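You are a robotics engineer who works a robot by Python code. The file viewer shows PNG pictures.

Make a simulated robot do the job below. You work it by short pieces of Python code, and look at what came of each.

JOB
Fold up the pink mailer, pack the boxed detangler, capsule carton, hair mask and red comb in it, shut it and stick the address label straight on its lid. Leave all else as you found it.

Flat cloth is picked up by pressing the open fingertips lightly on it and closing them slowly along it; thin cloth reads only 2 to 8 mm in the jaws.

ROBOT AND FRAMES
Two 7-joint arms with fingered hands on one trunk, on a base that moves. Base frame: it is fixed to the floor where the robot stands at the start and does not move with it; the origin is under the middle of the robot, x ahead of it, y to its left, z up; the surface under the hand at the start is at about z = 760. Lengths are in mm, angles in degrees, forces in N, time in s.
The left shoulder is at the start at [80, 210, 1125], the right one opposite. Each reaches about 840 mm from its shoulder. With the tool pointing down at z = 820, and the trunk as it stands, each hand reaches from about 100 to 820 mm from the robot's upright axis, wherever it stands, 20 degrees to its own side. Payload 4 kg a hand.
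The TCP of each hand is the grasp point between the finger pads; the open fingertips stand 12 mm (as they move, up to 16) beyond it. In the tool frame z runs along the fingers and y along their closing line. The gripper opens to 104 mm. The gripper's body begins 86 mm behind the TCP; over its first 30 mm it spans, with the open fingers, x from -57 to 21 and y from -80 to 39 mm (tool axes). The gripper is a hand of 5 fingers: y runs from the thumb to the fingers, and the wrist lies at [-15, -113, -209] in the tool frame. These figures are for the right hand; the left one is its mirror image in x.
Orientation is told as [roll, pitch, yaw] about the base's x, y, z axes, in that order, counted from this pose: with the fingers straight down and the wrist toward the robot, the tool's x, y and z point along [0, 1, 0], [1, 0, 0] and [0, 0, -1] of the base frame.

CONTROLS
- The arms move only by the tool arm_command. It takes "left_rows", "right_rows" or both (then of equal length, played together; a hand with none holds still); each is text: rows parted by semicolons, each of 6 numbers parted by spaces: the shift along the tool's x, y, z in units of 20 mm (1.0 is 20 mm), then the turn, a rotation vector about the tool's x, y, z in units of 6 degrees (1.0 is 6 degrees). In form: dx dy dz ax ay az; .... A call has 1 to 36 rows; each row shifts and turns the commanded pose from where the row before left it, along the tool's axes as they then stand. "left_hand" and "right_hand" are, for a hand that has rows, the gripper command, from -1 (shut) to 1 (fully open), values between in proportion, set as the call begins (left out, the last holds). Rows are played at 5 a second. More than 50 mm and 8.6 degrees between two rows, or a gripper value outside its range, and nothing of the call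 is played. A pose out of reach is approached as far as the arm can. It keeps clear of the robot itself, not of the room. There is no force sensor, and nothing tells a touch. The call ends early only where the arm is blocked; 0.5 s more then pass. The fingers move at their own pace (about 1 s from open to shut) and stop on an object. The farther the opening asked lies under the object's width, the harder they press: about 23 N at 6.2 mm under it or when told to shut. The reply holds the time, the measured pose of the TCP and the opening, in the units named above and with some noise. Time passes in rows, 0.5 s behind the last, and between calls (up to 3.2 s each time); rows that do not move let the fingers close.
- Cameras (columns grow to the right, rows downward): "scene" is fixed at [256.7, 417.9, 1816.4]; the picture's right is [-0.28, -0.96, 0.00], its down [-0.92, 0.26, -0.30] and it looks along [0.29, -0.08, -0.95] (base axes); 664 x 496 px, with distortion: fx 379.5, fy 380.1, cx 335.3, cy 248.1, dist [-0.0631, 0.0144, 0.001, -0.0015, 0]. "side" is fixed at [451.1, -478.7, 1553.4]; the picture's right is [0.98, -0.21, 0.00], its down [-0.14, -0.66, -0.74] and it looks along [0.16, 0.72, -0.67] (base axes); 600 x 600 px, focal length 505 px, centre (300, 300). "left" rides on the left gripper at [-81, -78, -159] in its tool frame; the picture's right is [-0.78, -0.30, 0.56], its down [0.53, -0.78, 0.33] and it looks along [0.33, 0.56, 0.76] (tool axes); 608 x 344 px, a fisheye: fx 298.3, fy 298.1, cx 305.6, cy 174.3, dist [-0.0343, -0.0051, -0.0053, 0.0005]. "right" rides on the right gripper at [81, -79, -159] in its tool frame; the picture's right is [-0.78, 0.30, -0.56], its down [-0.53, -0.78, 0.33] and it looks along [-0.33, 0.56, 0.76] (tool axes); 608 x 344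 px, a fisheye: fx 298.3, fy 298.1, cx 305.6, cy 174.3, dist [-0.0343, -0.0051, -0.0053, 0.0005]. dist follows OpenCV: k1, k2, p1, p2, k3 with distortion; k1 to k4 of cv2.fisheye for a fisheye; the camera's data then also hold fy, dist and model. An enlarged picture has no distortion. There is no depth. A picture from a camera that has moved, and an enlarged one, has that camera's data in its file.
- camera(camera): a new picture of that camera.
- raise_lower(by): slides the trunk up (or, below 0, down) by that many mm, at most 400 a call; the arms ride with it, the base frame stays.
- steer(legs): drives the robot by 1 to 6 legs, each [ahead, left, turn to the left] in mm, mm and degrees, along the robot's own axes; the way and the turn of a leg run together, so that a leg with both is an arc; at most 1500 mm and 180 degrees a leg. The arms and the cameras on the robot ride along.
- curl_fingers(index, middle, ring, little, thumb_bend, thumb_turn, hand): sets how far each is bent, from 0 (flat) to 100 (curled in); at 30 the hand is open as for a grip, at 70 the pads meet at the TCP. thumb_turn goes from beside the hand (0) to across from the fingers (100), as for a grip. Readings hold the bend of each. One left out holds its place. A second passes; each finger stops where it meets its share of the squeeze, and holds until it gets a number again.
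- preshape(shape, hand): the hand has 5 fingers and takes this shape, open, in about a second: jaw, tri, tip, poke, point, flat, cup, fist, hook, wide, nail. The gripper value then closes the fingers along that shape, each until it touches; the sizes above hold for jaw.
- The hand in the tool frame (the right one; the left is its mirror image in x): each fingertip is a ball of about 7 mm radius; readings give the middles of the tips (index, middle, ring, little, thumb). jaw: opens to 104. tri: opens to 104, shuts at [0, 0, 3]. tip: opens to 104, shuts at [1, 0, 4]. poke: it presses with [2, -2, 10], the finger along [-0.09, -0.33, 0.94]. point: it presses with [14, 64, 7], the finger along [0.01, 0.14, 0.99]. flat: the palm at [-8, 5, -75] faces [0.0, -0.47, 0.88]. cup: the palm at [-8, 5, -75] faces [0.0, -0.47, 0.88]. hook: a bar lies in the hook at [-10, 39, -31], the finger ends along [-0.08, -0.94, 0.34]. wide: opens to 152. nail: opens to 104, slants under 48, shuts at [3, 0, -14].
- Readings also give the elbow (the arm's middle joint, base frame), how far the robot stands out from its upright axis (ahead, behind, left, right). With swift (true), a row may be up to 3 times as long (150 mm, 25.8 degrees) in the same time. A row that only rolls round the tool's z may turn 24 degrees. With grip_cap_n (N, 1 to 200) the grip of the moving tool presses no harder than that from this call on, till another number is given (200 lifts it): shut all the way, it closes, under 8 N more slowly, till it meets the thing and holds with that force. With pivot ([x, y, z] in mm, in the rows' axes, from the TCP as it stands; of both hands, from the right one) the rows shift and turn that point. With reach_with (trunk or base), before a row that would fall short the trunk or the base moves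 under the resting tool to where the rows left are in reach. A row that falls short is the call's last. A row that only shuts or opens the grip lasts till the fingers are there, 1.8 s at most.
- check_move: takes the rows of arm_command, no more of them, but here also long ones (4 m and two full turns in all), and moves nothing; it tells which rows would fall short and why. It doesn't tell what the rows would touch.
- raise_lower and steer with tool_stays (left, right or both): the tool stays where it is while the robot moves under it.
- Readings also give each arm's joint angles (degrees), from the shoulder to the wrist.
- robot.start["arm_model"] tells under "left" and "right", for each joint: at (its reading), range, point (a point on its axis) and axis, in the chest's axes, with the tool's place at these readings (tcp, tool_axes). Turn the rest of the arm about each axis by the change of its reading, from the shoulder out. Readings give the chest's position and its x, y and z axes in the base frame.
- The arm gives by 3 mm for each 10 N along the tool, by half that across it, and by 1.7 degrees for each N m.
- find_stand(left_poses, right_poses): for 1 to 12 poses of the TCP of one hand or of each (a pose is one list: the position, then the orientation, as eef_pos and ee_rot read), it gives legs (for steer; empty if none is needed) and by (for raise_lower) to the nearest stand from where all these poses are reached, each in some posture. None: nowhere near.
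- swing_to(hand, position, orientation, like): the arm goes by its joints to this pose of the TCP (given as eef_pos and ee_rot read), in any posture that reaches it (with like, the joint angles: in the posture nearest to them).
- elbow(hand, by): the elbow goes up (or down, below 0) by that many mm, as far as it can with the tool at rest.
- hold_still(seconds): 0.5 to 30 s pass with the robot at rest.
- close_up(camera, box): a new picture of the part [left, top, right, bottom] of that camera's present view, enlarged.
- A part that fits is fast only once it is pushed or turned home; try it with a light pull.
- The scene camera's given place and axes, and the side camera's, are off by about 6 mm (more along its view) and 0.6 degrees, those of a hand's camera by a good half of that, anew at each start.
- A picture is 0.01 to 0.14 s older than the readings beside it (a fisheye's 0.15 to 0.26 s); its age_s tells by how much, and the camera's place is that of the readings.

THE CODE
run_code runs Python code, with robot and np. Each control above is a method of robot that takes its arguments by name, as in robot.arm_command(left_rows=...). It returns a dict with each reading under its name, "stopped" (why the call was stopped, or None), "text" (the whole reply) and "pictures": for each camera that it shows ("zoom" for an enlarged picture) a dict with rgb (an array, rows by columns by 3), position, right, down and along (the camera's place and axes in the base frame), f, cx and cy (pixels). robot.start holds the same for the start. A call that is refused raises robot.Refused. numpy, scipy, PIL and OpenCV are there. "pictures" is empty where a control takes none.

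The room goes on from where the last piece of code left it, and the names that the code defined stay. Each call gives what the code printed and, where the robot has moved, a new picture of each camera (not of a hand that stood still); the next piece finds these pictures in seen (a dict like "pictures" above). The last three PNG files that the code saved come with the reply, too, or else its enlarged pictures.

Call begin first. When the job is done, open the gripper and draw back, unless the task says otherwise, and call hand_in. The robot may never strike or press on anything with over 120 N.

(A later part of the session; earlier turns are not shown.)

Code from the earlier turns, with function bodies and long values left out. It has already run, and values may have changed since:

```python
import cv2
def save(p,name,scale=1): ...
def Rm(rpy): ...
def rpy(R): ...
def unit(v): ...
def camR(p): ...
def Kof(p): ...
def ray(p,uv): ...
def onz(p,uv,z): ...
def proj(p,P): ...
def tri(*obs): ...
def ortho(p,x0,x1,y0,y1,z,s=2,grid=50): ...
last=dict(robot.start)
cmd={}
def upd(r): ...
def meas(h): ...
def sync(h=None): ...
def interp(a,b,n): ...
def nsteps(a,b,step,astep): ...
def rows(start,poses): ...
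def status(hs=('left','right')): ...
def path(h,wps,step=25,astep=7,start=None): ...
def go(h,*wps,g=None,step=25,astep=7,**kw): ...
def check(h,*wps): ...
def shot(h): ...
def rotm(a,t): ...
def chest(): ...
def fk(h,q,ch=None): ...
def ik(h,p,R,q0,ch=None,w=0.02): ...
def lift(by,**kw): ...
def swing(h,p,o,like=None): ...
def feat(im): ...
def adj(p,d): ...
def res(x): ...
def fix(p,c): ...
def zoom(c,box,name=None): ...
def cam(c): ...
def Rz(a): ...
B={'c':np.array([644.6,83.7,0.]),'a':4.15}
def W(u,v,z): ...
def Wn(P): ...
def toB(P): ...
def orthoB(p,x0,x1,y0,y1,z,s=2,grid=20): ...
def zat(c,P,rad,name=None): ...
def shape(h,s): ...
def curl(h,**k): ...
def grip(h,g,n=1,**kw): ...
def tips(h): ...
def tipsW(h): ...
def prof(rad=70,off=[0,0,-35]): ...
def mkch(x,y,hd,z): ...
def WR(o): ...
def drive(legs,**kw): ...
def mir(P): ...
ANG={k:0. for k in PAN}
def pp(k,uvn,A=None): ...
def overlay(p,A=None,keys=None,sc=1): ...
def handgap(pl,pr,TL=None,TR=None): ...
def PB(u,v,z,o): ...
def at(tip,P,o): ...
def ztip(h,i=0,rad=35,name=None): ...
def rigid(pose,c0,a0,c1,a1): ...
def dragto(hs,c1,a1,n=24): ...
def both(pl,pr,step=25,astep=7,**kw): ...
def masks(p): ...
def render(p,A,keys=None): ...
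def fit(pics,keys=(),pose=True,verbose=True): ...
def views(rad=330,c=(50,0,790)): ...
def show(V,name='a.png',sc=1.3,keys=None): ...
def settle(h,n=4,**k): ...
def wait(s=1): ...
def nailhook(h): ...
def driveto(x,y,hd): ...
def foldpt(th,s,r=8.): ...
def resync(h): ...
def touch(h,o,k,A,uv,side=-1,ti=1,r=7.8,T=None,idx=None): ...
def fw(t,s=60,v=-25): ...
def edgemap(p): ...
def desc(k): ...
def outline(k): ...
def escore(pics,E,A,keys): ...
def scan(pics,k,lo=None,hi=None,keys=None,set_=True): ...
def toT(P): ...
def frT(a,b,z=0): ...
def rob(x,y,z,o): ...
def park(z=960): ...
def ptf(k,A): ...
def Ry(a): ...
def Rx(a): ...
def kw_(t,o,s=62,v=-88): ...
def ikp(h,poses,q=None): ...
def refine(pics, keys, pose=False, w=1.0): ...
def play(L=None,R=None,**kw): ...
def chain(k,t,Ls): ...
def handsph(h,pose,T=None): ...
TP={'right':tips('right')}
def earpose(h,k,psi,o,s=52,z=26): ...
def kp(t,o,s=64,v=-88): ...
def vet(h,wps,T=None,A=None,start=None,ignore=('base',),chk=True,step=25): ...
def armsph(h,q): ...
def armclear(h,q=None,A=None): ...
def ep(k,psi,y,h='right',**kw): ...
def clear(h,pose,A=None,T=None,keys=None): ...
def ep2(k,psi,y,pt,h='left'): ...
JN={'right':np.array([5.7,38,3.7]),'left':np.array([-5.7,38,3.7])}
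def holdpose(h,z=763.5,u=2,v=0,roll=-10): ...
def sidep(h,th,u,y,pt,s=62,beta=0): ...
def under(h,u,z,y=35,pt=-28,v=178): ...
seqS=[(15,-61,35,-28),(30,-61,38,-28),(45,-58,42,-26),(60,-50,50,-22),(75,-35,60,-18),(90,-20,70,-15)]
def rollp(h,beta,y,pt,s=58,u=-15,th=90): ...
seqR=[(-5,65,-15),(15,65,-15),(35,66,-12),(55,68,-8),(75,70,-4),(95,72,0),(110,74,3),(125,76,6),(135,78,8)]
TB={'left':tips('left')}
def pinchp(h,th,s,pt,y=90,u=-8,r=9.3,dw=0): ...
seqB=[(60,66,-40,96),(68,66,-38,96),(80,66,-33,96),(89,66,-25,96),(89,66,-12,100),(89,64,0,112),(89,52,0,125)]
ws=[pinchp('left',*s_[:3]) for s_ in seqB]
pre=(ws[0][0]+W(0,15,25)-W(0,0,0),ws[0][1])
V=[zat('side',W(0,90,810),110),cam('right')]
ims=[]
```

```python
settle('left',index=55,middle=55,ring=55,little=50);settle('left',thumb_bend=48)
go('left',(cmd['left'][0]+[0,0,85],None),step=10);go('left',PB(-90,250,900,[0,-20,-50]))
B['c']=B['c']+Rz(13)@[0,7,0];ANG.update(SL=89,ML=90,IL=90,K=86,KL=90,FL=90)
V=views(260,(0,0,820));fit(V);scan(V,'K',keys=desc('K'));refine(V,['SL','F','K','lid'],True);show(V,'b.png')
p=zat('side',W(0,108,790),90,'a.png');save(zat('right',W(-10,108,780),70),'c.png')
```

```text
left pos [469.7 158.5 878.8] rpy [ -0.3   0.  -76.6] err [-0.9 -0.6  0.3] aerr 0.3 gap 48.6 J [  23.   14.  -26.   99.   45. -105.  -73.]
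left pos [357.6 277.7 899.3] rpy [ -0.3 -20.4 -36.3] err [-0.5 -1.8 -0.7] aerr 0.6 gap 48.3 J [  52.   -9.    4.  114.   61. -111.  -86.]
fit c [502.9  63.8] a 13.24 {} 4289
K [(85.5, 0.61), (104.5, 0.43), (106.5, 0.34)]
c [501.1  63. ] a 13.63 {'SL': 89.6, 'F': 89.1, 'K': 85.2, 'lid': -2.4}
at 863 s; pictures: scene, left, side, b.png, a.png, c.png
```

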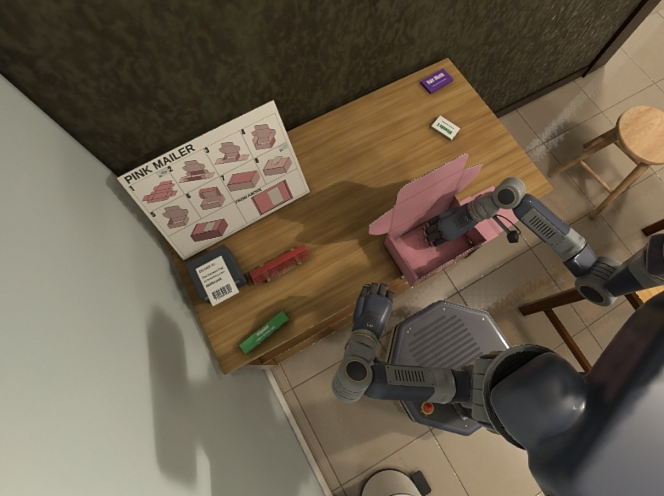

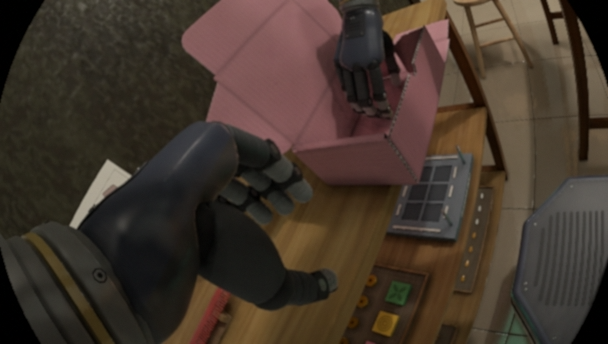

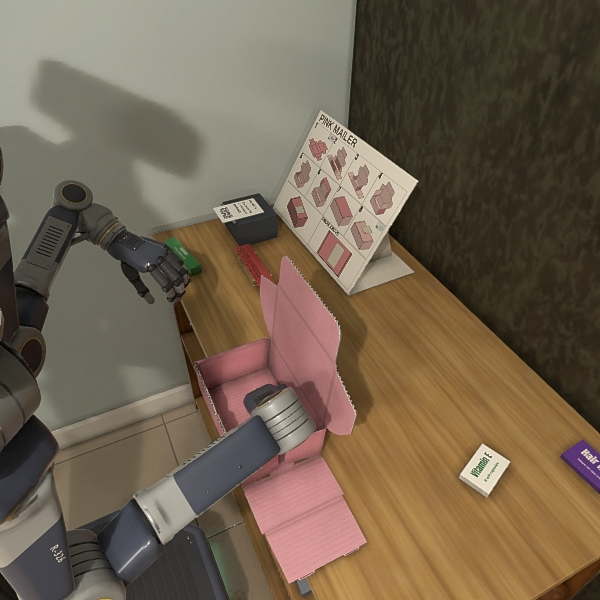

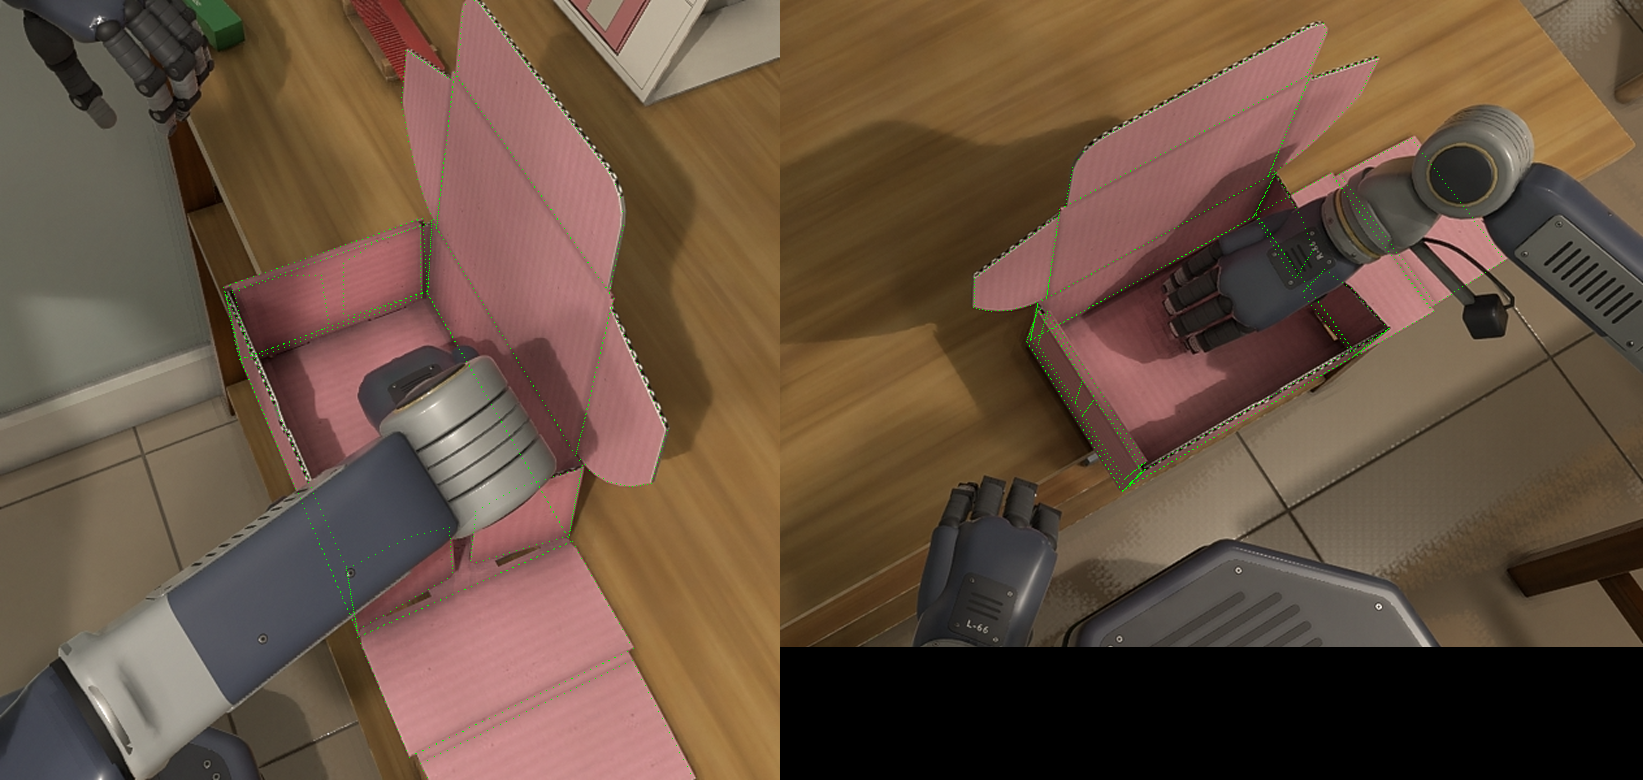

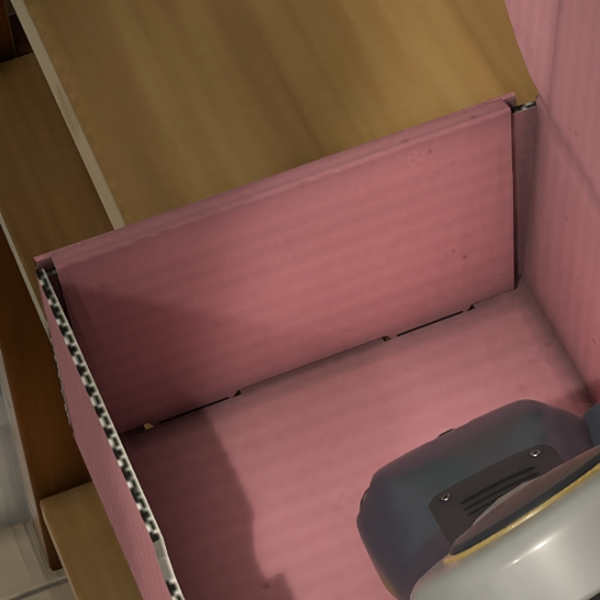

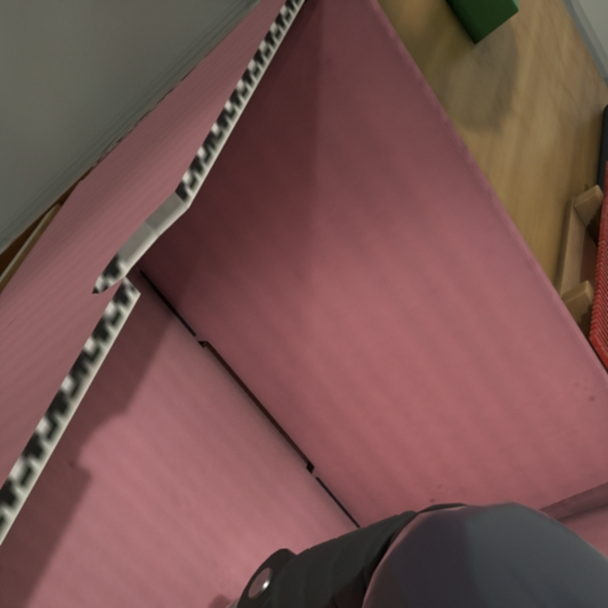

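```python
go('right',(cmd['right'][0]+[0,0,20],None),step=8)
ws=[(cmd['right'][0]+Rz(13)@[-10,0,90],None),at(JN['right'],(-60,-200,900),[0,-12,55])];vet('right',ws);go('right',*ws)
shape('right','point');shape('left','jaw');grip('left',0.2,4);wait(1);print(tips('left'),tips('right'))
resync('left');resync('right')
V=views(260,(0,0,820));refine(V,['F','K','lid','FR','KR'],True)
ws=[at(JN['left'],(-20,60,900),Ry(-8)@Rm([0,0,-80])),holdpose('left',880),holdpose('left',785)];vet('left',ws);print(toB([frT(0,200)]))
```

```text
right pos [517.5  22.8 787.5] rpy [ -9.9   0.  103.5] err [-1.   1.4 -0.6] aerr 0.3 gap 62.1 J [ 44.   6. -59.  91.  39. -76. -80.]
right 13 rows {'table': (38.2, 0, None), 'FR': (6.1, 0, 67), 'KR': (10.3, 0, 67)} hands 204
every row is in reach
right pos [ 478.4 -182.1  897.9] rpy [ -0.1 -11.9  68.8] err [-3.1  0.9  2.2] aerr 0.2 gap 62.2 J [  74.   -9.  -24.  117.   49. -114.  -85.]
[[ -6.2  37.9   3.4]
 [ 11.   38.3   4. ]
 [ 27.   38.8  -0.3]
 [ 42.4  40.4 -11.8]
 [  0.  -39.7   3.4]] [[ 13.5  62.4   0.3]
 [-10.2  -8.4 -56.5]
 [-25.1  -9.4 -62.5]
 [-37.2 -10.4 -66.7]
 [ 17.8  31.2 -26.6]]
left pos [357.7 279.4 900.5] rpy [ -0.1 -20.  -36.8] err [-0.4 -0.1  0.5] aerr 0.1 gap 61.6 J [  52.   -8.    4.  114.   61. -112.  -86.]
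right pos [ 480.5 -183.3  896.2] rpy [ -0.2 -11.9  68.8] err [-1.  -0.3  0.5] aerr 0.3 gap 95.8 J [  74.   -8.  -25.  117.   49. -113.  -85.]
c [501.1  63.3] a 13.63 {'F': 90.3, 'K': 85.2, 'lid': -2.4, 'FR': 95.8, 'KR': 95.3}
left 14 rows {'table': (18.2, 13, None)} hands 157
every row is in reach
[[ -32.  -243.3    0. ]]
at 874 s; pictures: scene, right, left, side, 534_zoom.png, 535_zoom.png
```

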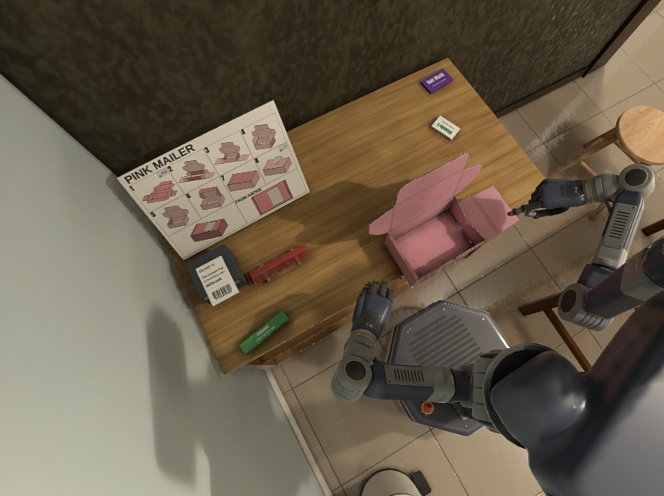

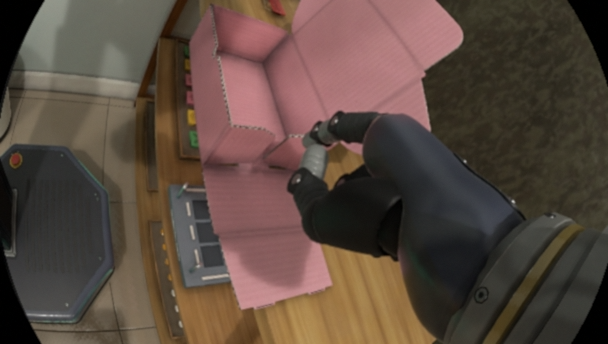

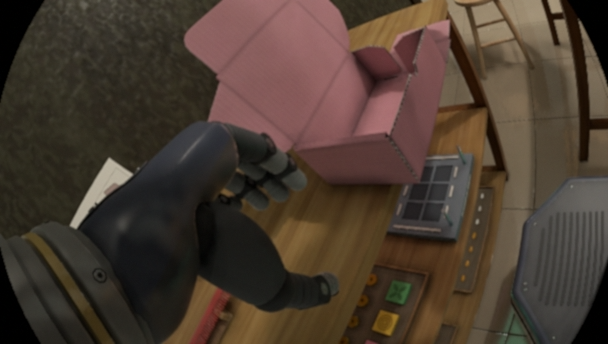

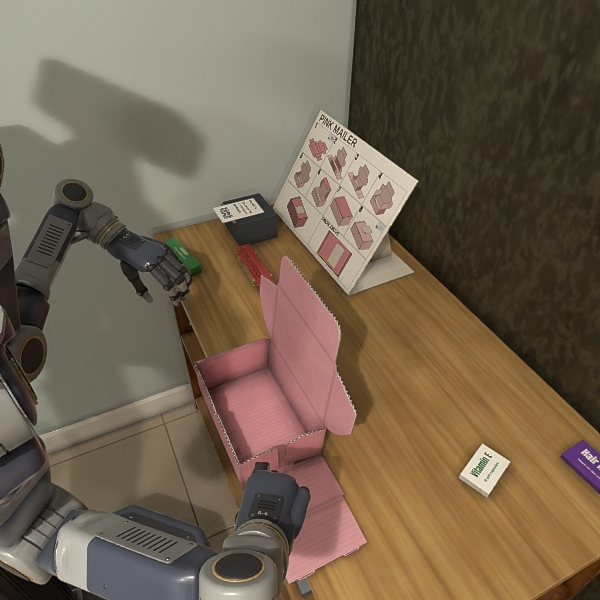

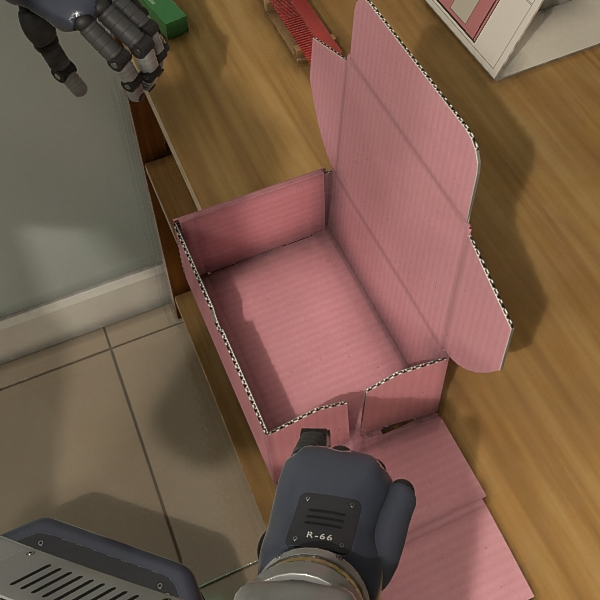

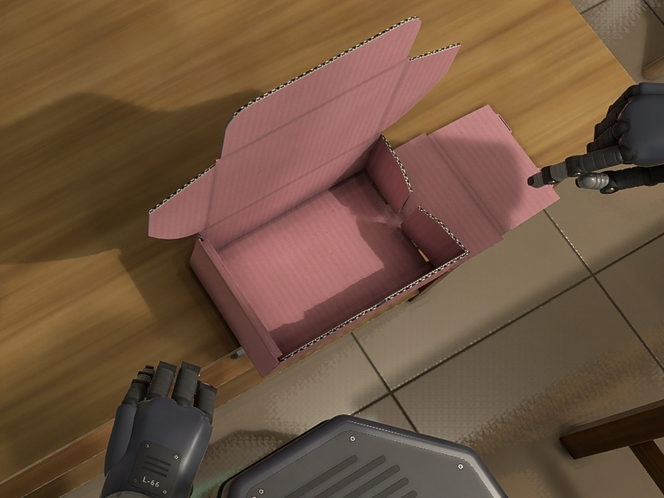

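```python
go('left',*ws);go('left',holdpose('left',764.5),step=4)
wu=[under('right',-108,800),under('right',-100,730),under('right',-60,730)]
vet('right',wu);check('right',*wu,*[sidep('right',*s_)[0] for s_ in seqS],*[rollp('right',*s_)[0] for s_ in seqR]);ikp('right',wu)
```

```text
left pos [497.6 101.2 788.8] rpy [ 10.    0.  -76.3] err [-1.4 -0.7 -0.8] aerr 0.1 gap 61.7 J [ 16.   4. -29.  91.  37. -78. -83.]
left pos [499.9 102.8 775.3] rpy [ 10.2  -0.5 -76.3] err [0.9 0.9 6.2] aerr 0.5 gap 60.6 J [ 16.   4. -29.  88.  38. -76. -85.]
right 11 rows {'table': (-37.6, 8, None), 'SR': (-0.5, 10, 28), 'MR': (2.4, 10, 30), 'IR': (4.8, 10, 28)} hands 174
every row is in reach
every row is in reach
right fingertips at the last pose, as now bent (base frame): [[502.0, -2.0, 806.0], [527.0, -64.0, 873.0], [542.0, -64.0, 878.0], [554.0, -63.0, 883.0], [498.0, -30.0, 838.0]]
   [  83.  -27.    2.   95.   55. -105. -124.] 0.0
   [  83.  -21.    1.   77.   54.  -96. -132.] 0.0
   [  82.  -20.   -8.   76.   57.  -90. -127.] 0.0
at 879 s; pictures: scene, left, side
```

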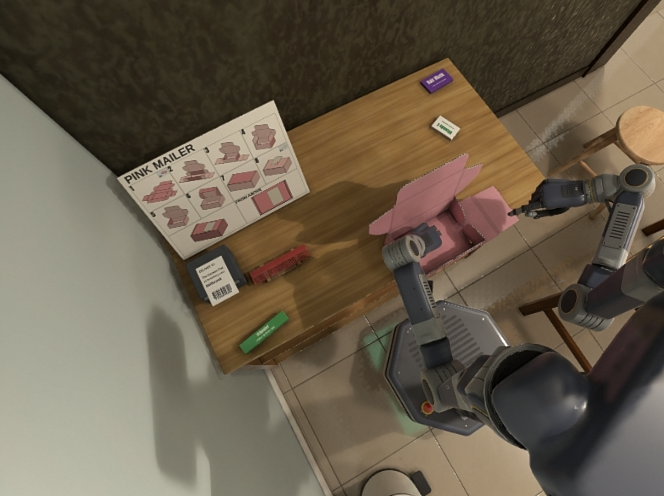

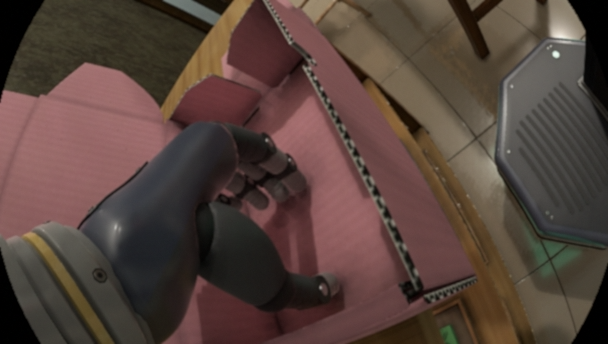

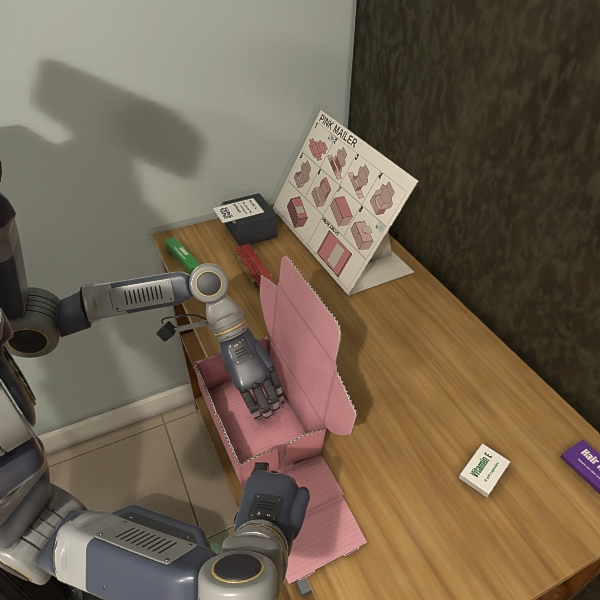

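```python
go('right',wu[0]);go('right',*wu[1:],step=10)
go('right',under('right',-60,760),*[sidep('right',*s_)[0] for s_ in seqS],step=4,astep=3)
ANG.update(SR=90);V=[zat('scene',W(0,-100,830),170),cam('left')];refine(V,['SR','F'],False);show(V,'a.png')
wait(5);ANG.update(SR=90)
go('right',sidep('right',85,-18,68,-15,s=70)[0],rollp('right',-10,65,-15,th=86)[0],step=8)
go('right',*[rollp('right',*s_)[0] for s_ in seqR[1:5]],step=4,astep=3)
ANG.update(MR=40,IR=33);V=[zat('scene',W(0,-90,830),130),cam('left')];refine(V,['SR','MR','IR','F'],False);show(V,'b.png')
```

```text
right pos [ 412.8 -185.   771.1] rpy [ -0.2 -28.2  48.7] err [0.5 0.8 0.8] aerr 0.3 gap 95.8 J [  81.  -27.    3.   94.   57. -104. -123.]
right pos [ 457.9 -175.3  699. ] rpy [ -0.1 -28.   48.9] err [-1.  -0.8 -1.3] aerr 0.2 gap 95.8 J [  78.  -19.   -5.   76.   58.  -89. -127.]
right pos [ 517.8 -124.5  806.6] rpy [ -0.1 -15.   83.5] err [-0.4 -1.2  0.3] aerr 0.2 gap 96.0 J [ 60.  -2. -29.  93.  50. -98. -96.]
c [501.1  63.3] a 13.63 {'SR': 90.8, 'F': 90.6}
right pos [ 523.  -142.7  885.7] rpy [  0.1 -14.9  78.5] err [ 0.6 -0.5  2.3] aerr 0.2 gap 96.0 J [  60.    1.  -27.  106.   54. -106.  -81.]
right pos [508.9 -57.9 863.4] rpy [-0.1 -4.4 83.4] err [1.5 2.6 1. ] aerr 0.5 gap 0.1 J [ 47.  -1. -38. 108.  40. -95. -70.]
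c [501.1  63.3] a 13.63 {'SR': 90.3, 'MR': 54.6, 'IR': 19.6, 'F': 91.0}
at 907 s; pictures: scene, right, side, a.png, b.png
```

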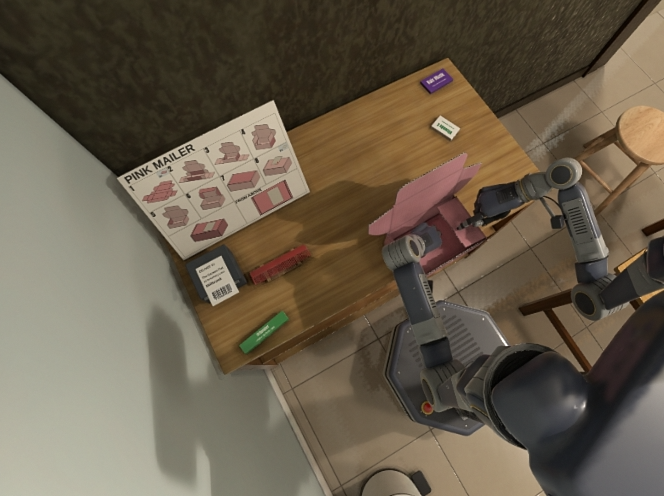

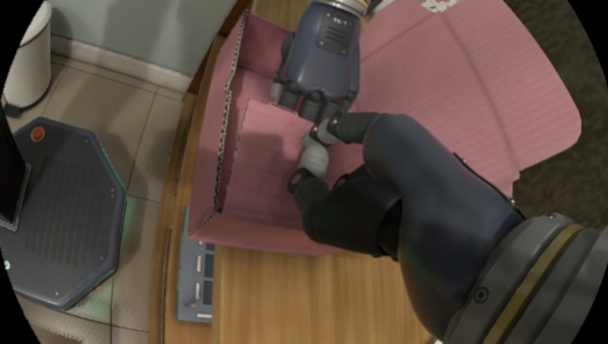

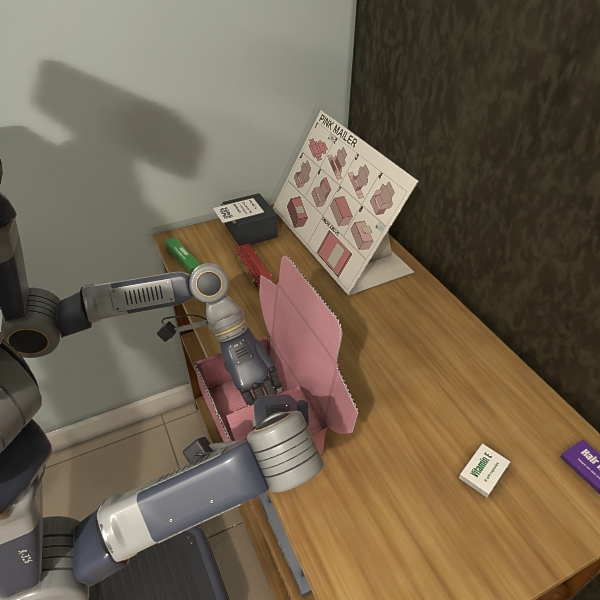

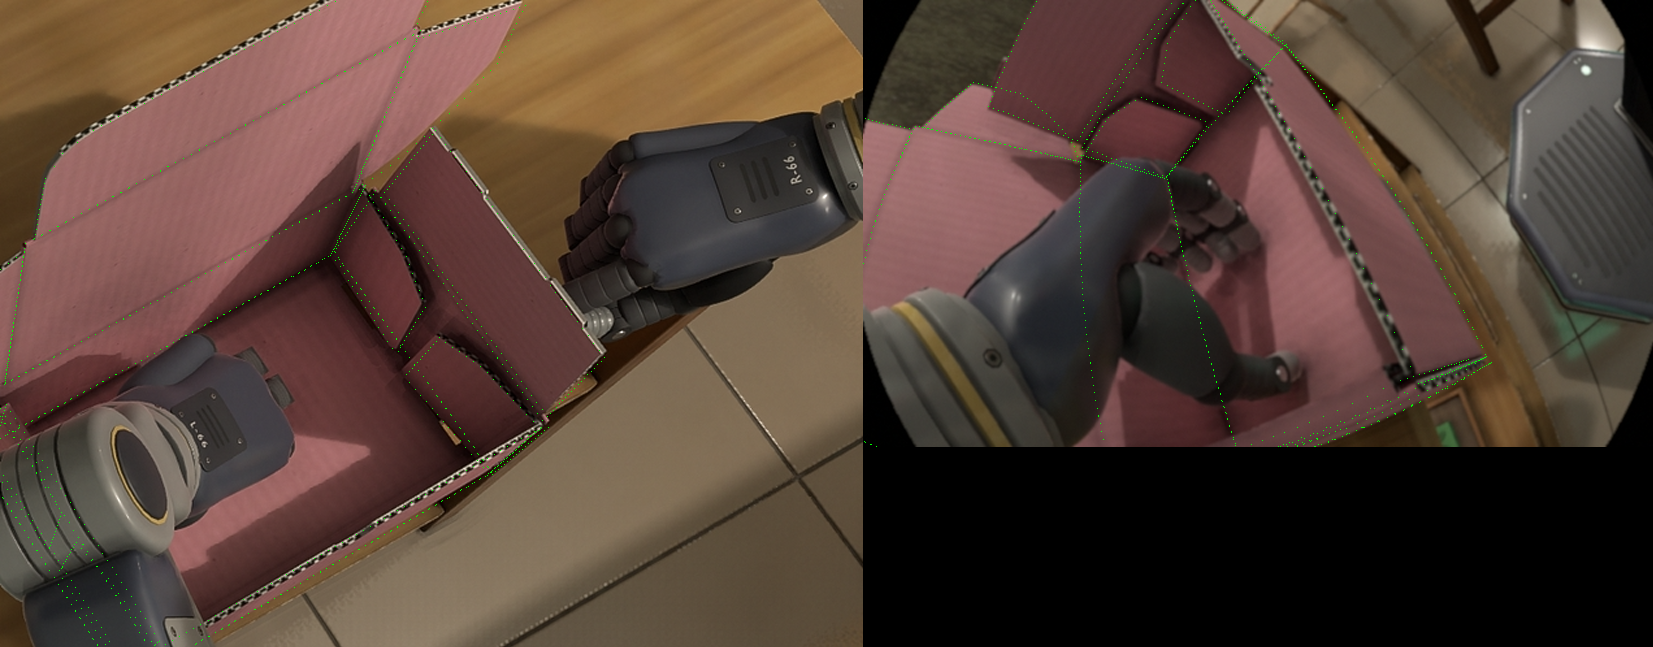

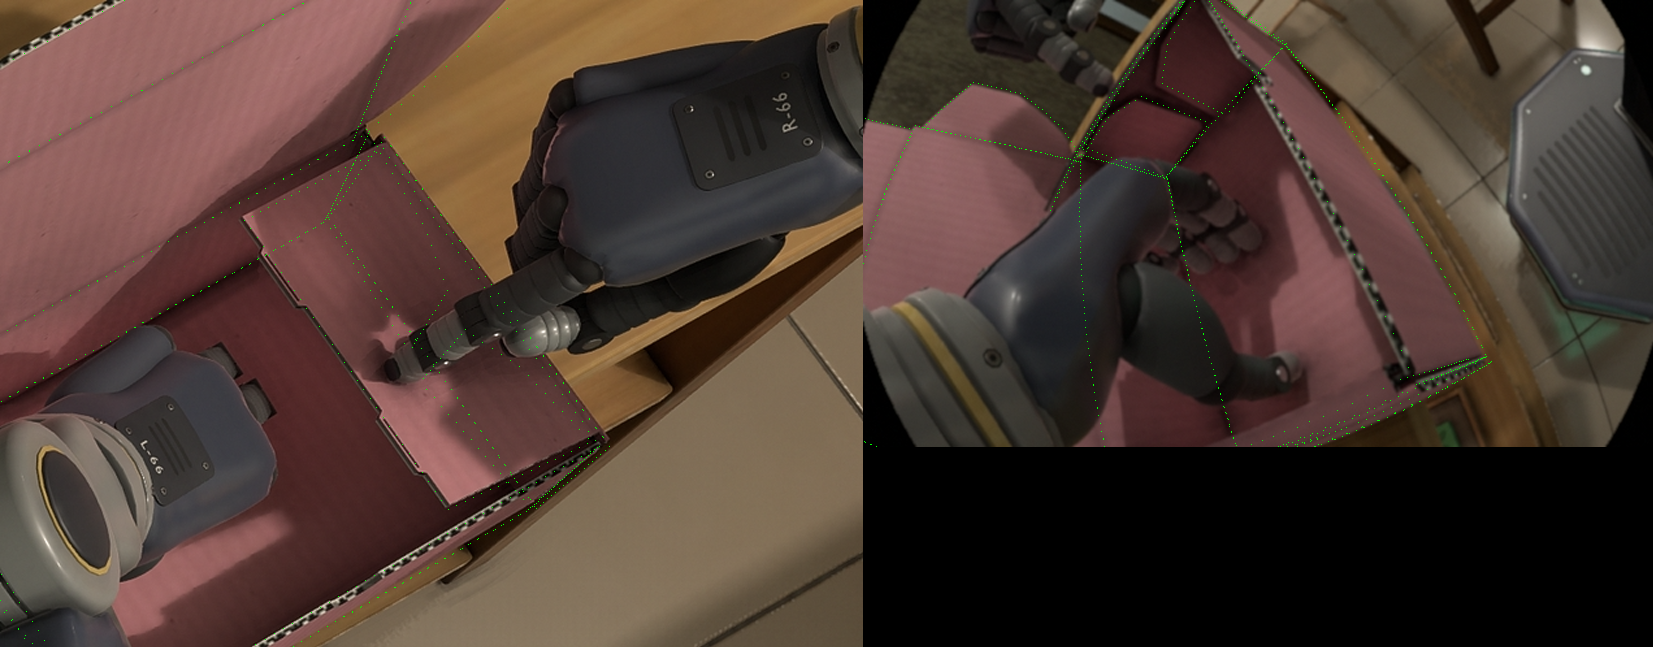

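```python
go('right',*[rollp('right',*s_)[0] for s_ in seqR[5:8]],rollp('right',130,77,10,s=55)[0],step=4,astep=3)
save(cam('left'),'c.png',1.5)
wait(20)
go('right',*[rollp('right',*s_)[0] for s_ in seqR[7:3:-1]],at(TP['right'][0],(-15,-100,930),[0,-12,68]),step=6,astep=4)
go('right',at(TP['right'][0],(-15,-160,925),[0,-25,70]))
shape('right','jaw');wait(1);grip('right',-0.3,3)
settle('right',index=40,middle=40,ring=40,little=40,thumb_bend=62,thumb_turn=100);print(tips('right'));TB['right']=tips('right')
ANG.update(SR=68,MR=60,IR=36);V=[zat('scene',W(0,-110,830),130),cam('left'),cam('right')];scan(V,'SR',55,92,keys=['SR']);scan(V,'IR',10,80);refine(V,['SR','MR','IR','F'],False);show(V[:2],'b.png')
ws=[pinchp('right',*s_[:3]) for s_ in seqB];pre=(ws[0][0]+W(0,-15,25)-W(0,0,0),ws[0][1])
vet('right',[pre,ws[0]],chk=False);check('right',pre,*ws)
```

```text
right pos [518.  -62.7 824.5] rpy [ 0.   9.8 90.4] err [1.7 0.7 1. ] aerr 0.3 gap 0.1 J [ 46.   7. -51. 100.  31. -94. -65.]
right pos [517.7 -99.8 916.2] rpy [  0.  -11.9  81.7] err [ 2.5  0.2 -0.5] aerr 0.1 gap 0.2 J [  58.    3.  -36.  112.   53. -105.  -70.]
right pos [ 533.4 -155.5  898.1] rpy [  0.  -25.4  83.6] err [ 1.4 -1.9 -0.2] aerr 0.4 gap 0.2 J [  65.    7.  -27.   96.   68. -110.  -86.]
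[[  6.   46.    4.2]
 [-10.7  45.6   3.9]
 [-27.2  47.3   0.7]
 [-41.6  47.4 -14.3]
 [ -0.9 -17.9   4. ]]
SR [(67.5, 0.63), (82.5, 0.42), (75.5, 0.41)]
IR [(38.5, 0.5), (35.0, 0.48), (32.5, 0.47)]
c [501.1  63.3] a 13.63 {'SR': 68.2, 'MR': 55.6, 'IR': 41.8, 'F': 91.3}
right 6 rows {'table': (45.3, 5, None), 'SR': (9.8, 5, 69), 'IR': (-1.7, 5, 33)} hands 88
every row is in reach
right fingertips at the last pose, as now bent (base frame): [[502.0, 0.0, 814.0], [519.0, 4.0, 814.0], [534.0, 8.0, 818.0], [549.0, 12.0, 832.0], [523.0, -61.0, 815.0]]
at 943 s; pictures: scene, right, side, c.png, b.png
```

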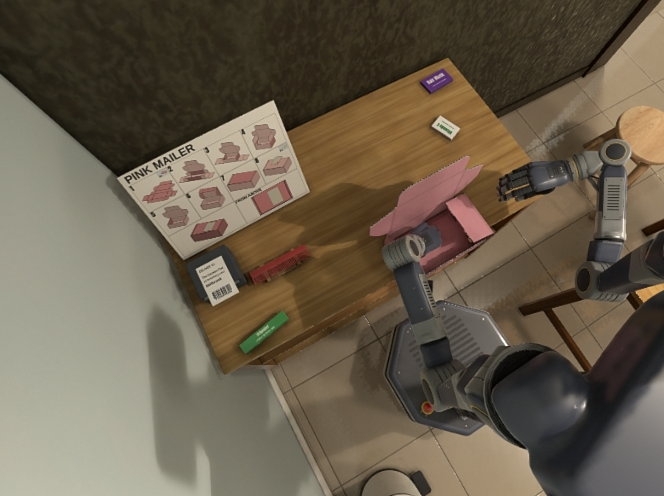

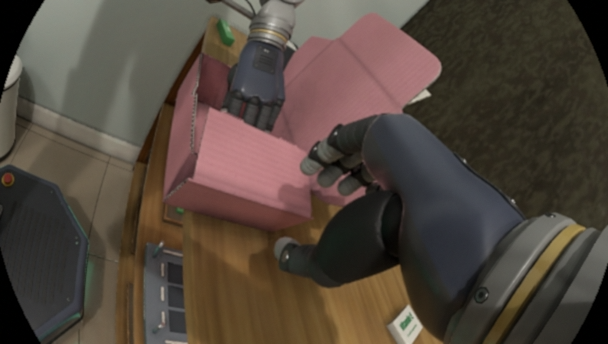

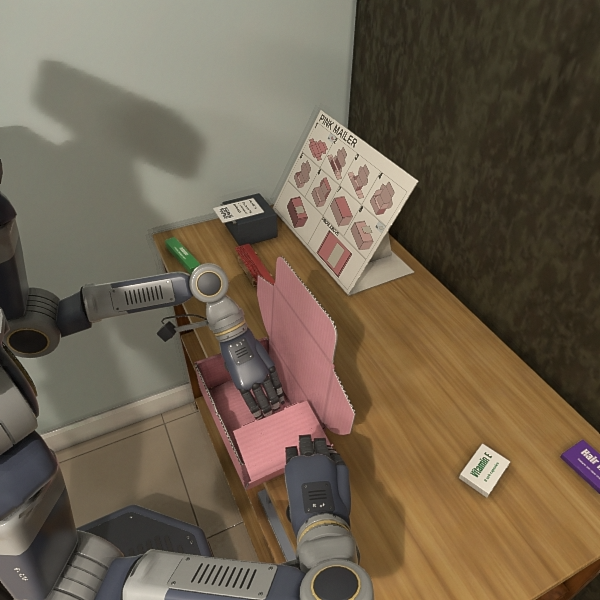

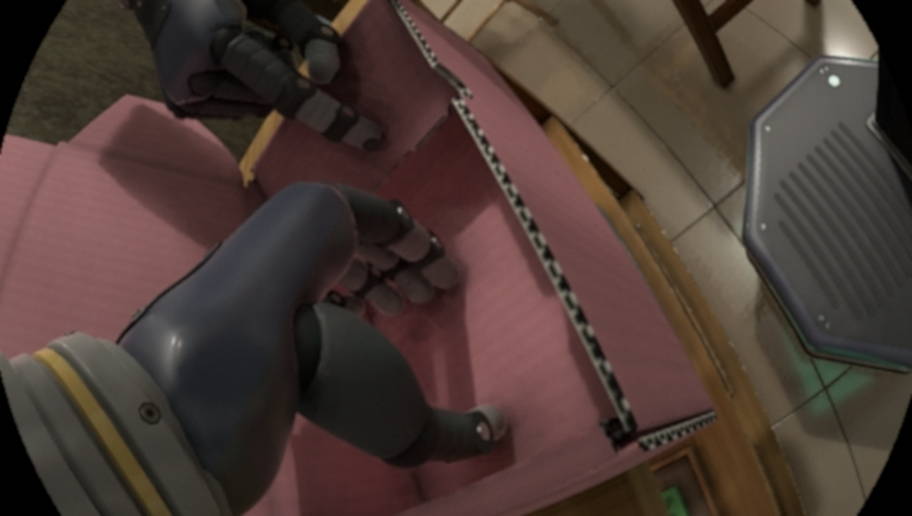

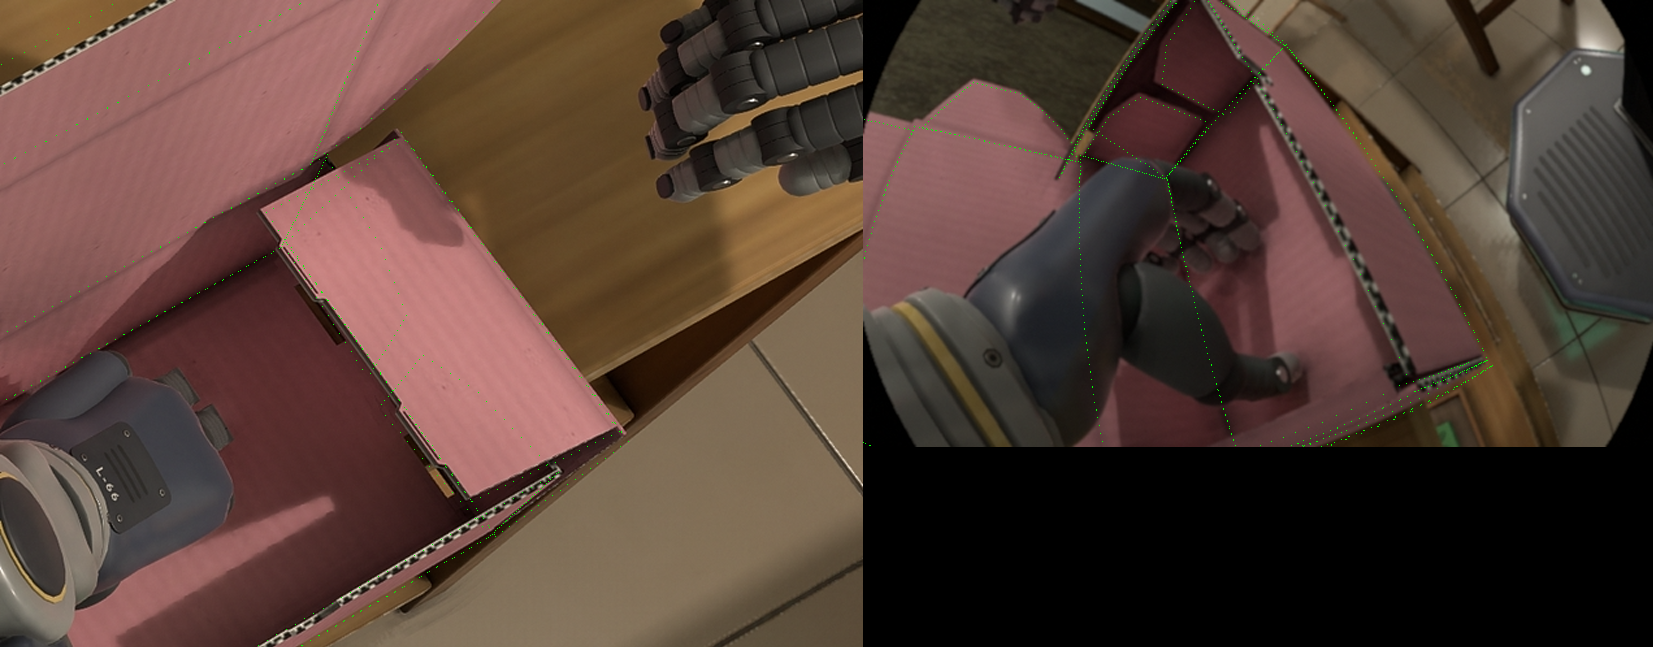

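```python
go('right',pre,step=12);go('right',*ws,step=4,astep=3)
settle('right',index=50,middle=50,ring=50,little=45);go('right',pinchp('right',89,38,0),step=4)
settle('right',index=58,middle=58,ring=58,little=50);go('right',pinchp('right',89,30,0),step=4)
ims=[]
for b in(65,70,73,75):
    settle('right',index=b,middle=b,ring=b,little=min(b-8,62));print(b,last['right_bend'],toB(tipsW('right'))[:,1],last['right_finger_gap'])
    ims.append(cv2.resize(zat('scene',W(0,-105,780),80)['rgb'],(664,498)))
save(np.vstack([np.hstack(ims[:2]),np.hstack(ims[2:])]),'a.png');status()
```

```text
right pos [532.1 -94.7 853.8] rpy [  0.1 -40.2 103.3] err [1.7 0.5 0.9] aerr 0.3 gap 49.5 J [  53.   16.  -33.   69.   82. -109. -103.]
right pos [519.1 -44.9 817.1] rpy [  0.2   0.1 103.6] err [ 1.1 -0.8  0.5] aerr 0.2 gap 46.0 J [ 43.  11. -47.  92.  45. -94. -80.]
right pos [519.8 -42.8 804.2] rpy [  0.2   0.  103.7] err [1.8 1.  1.6] aerr 0.2 gap 33.1 J [ 43.  10. -47.  90.  44. -92. -82.]
right pos [520.  -41.8 794.8] rpy [  0.2   0.1 103.7] err [2.1 1.9 0.2] aerr 0.2 gap 25.9 J [ 43.  10. -47.  89.  44. -91. -83.]
65 [64.0, 66.0, 67.0, 56.0, 60.0, 100.0] [ -89.8  -90.2  -91.1  -75.4 -125.5] 20.3
70 [65.0, 65.0, 67.0, 62.0, 59.0, 100.0] [ -91.9  -91.2  -94.2  -84.  -126.3] 20.4
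73 [72.0, 72.0, 72.0, 62.0, 58.0, 100.0] [-103.8 -103.9 -104.3  -88.4 -131. ] 12.2
75 [74.0, 75.0, 76.0, 62.0, 58.0, 100.0] [-110.4 -110.9 -112.1  -86.9 -131. ] 6.0
left pos [499.6 102.  774.2] rpy [ 10.3  -0.5 -76.3] err [0.6 0.1 5.1] aerr 0.6 gap 59.8 J [ 16.   4. -29.  88.  38. -76. -85.]
right pos [519.2 -42.3 793.5] rpy [  0.4   0.2 104. ] err [ 1.3  1.4 -1.1] aerr 0.6 gap 6.0 J [ 43.  10. -47.  89.  44. -91. -82.]
at 974 s; pictures: scene, right, side, a.png
```

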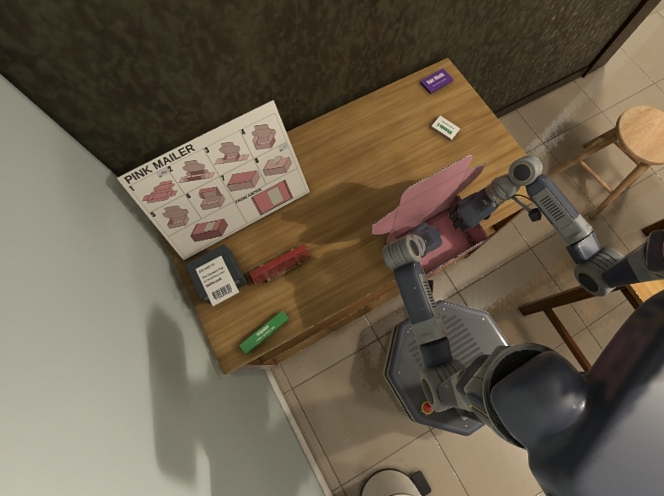

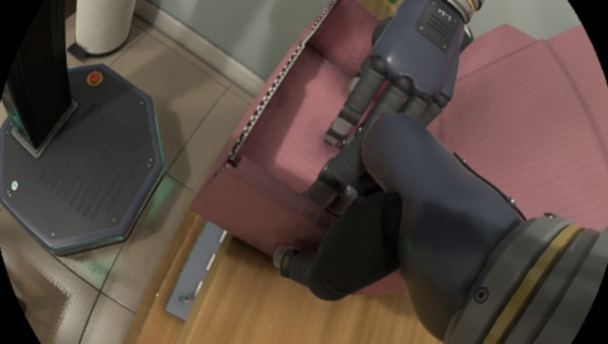

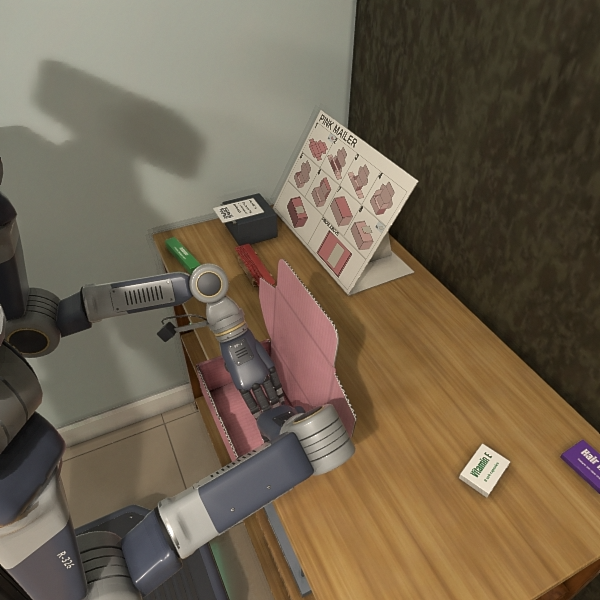

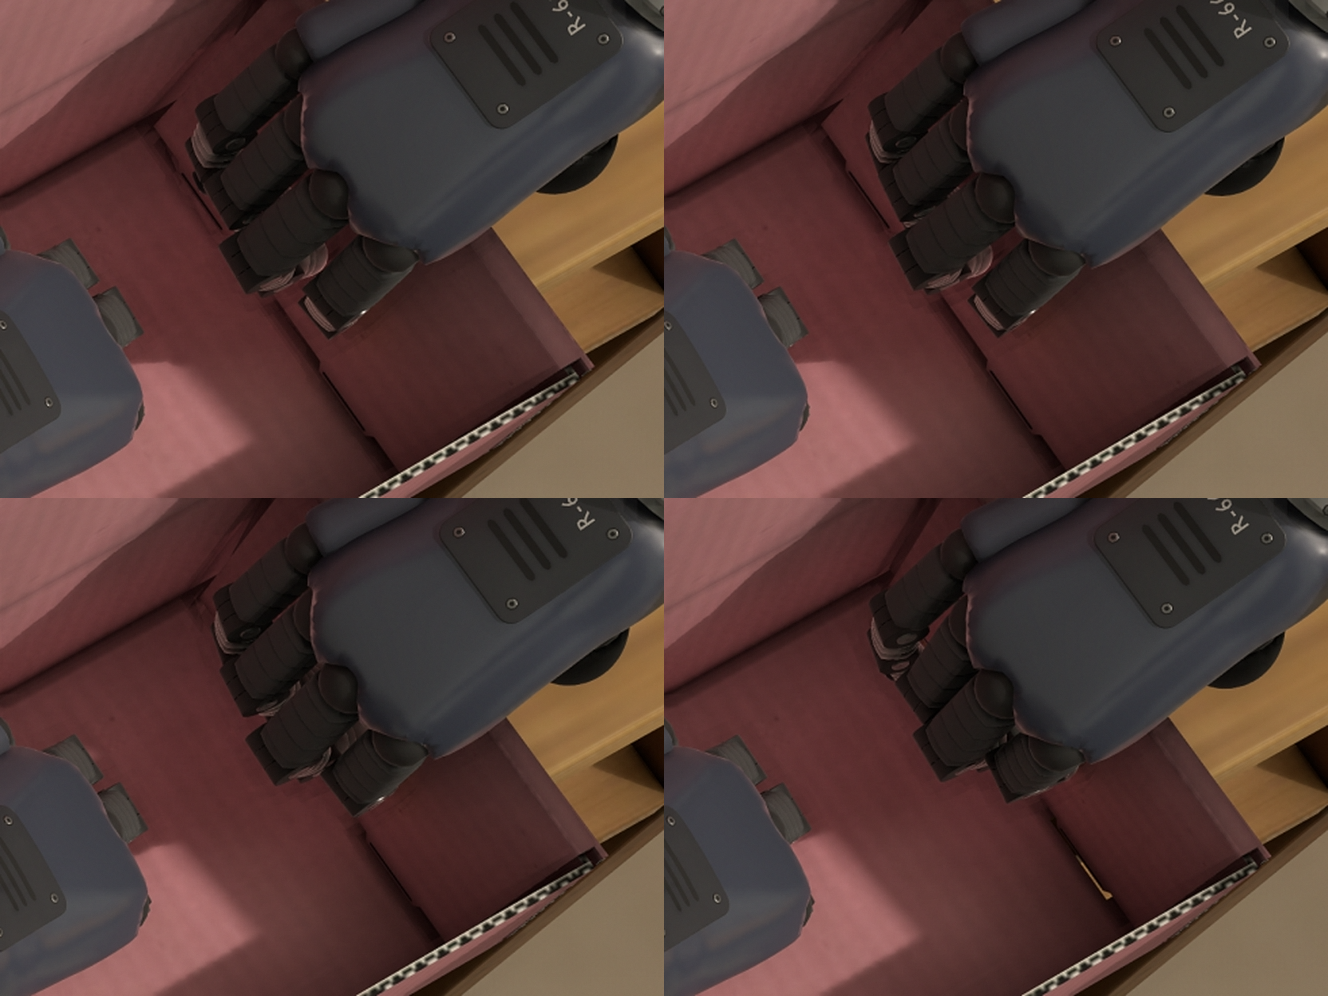

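```python
settle('right',index=55,middle=55,ring=55,little=50);settle('right',thumb_bend=48)
go('right',(cmd['right'][0]+[0,0,85],None),step=10);go('right',PB(-60,-250,890,[0,-15,45]))
save(zat('left',W(0,-108,780),75),'c.png')
go('left',(cmd['left'][0]+[0,0,20],None),step=8);go('left',(cmd['left'][0]+Rz(13)@[-10,0,90],None),PB(-80,240,900,[0,-15,-45]))
ANG.update(SR=89.5,MR=90,IR=90,KR=90,FR=90,K=87);B['c']=B['c']+Rz(13)@[0,-6,0]
V=views(240,(0,0,840));fit(V);scan(V,'K',keys=desc('K'));refine(V,['SL','SR','F','K','lid'],True);show(V,'b.png')
p=zat('scene',W(0,-108,790),90,'a.png');print(toT(B['c']))
```

```text
right pos [519.4 -43.3 878.2] rpy [  0.    0.1 103.7] err [ 1.5  0.4 -1.4] aerr 0.1 gap 48.7 J [  42.   16.  -48.  100.   50. -101.  -70.]
right pos [ 503.5 -195.2  889.3] rpy [  0.  -15.1  58.7] err [ 1.7 -1.4 -0.7] aerr 0.1 gap 48.7 J [  72.  -10.  -19.  115.   51. -106.  -82.]
left pos [499.2 101.4 791.1] rpy [ 10.    0.  -76.2] err [ 0.2 -0.5  2. ] aerr 0.2 gap 60.6 J [ 16.   5. -29.  90.  37. -78. -83.]
left pos [366.7 277.9 899.5] rpy [  0.1 -15.3 -31.3] err [-0.1  0.2 -0.5] aerr 0.3 gap 60.8 J [  50.  -11.    1.  118.   55. -106.  -80.]
fit c [503.5  57. ] a 13.69 {} 1729
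K [(87.0, 0.61), (104.5, 0.32), (103.5, 0.32)]
c [503.8  57.3] a 13.66 {'SL': 89.6, 'SR': 89.2, 'F': 89.5, 'K': 87.0, 'lid': -2.0}
[ 30.2 437.2   0. ]
at 986 s; pictures: scene, right, left, side, c.png, b.png, a.png
```

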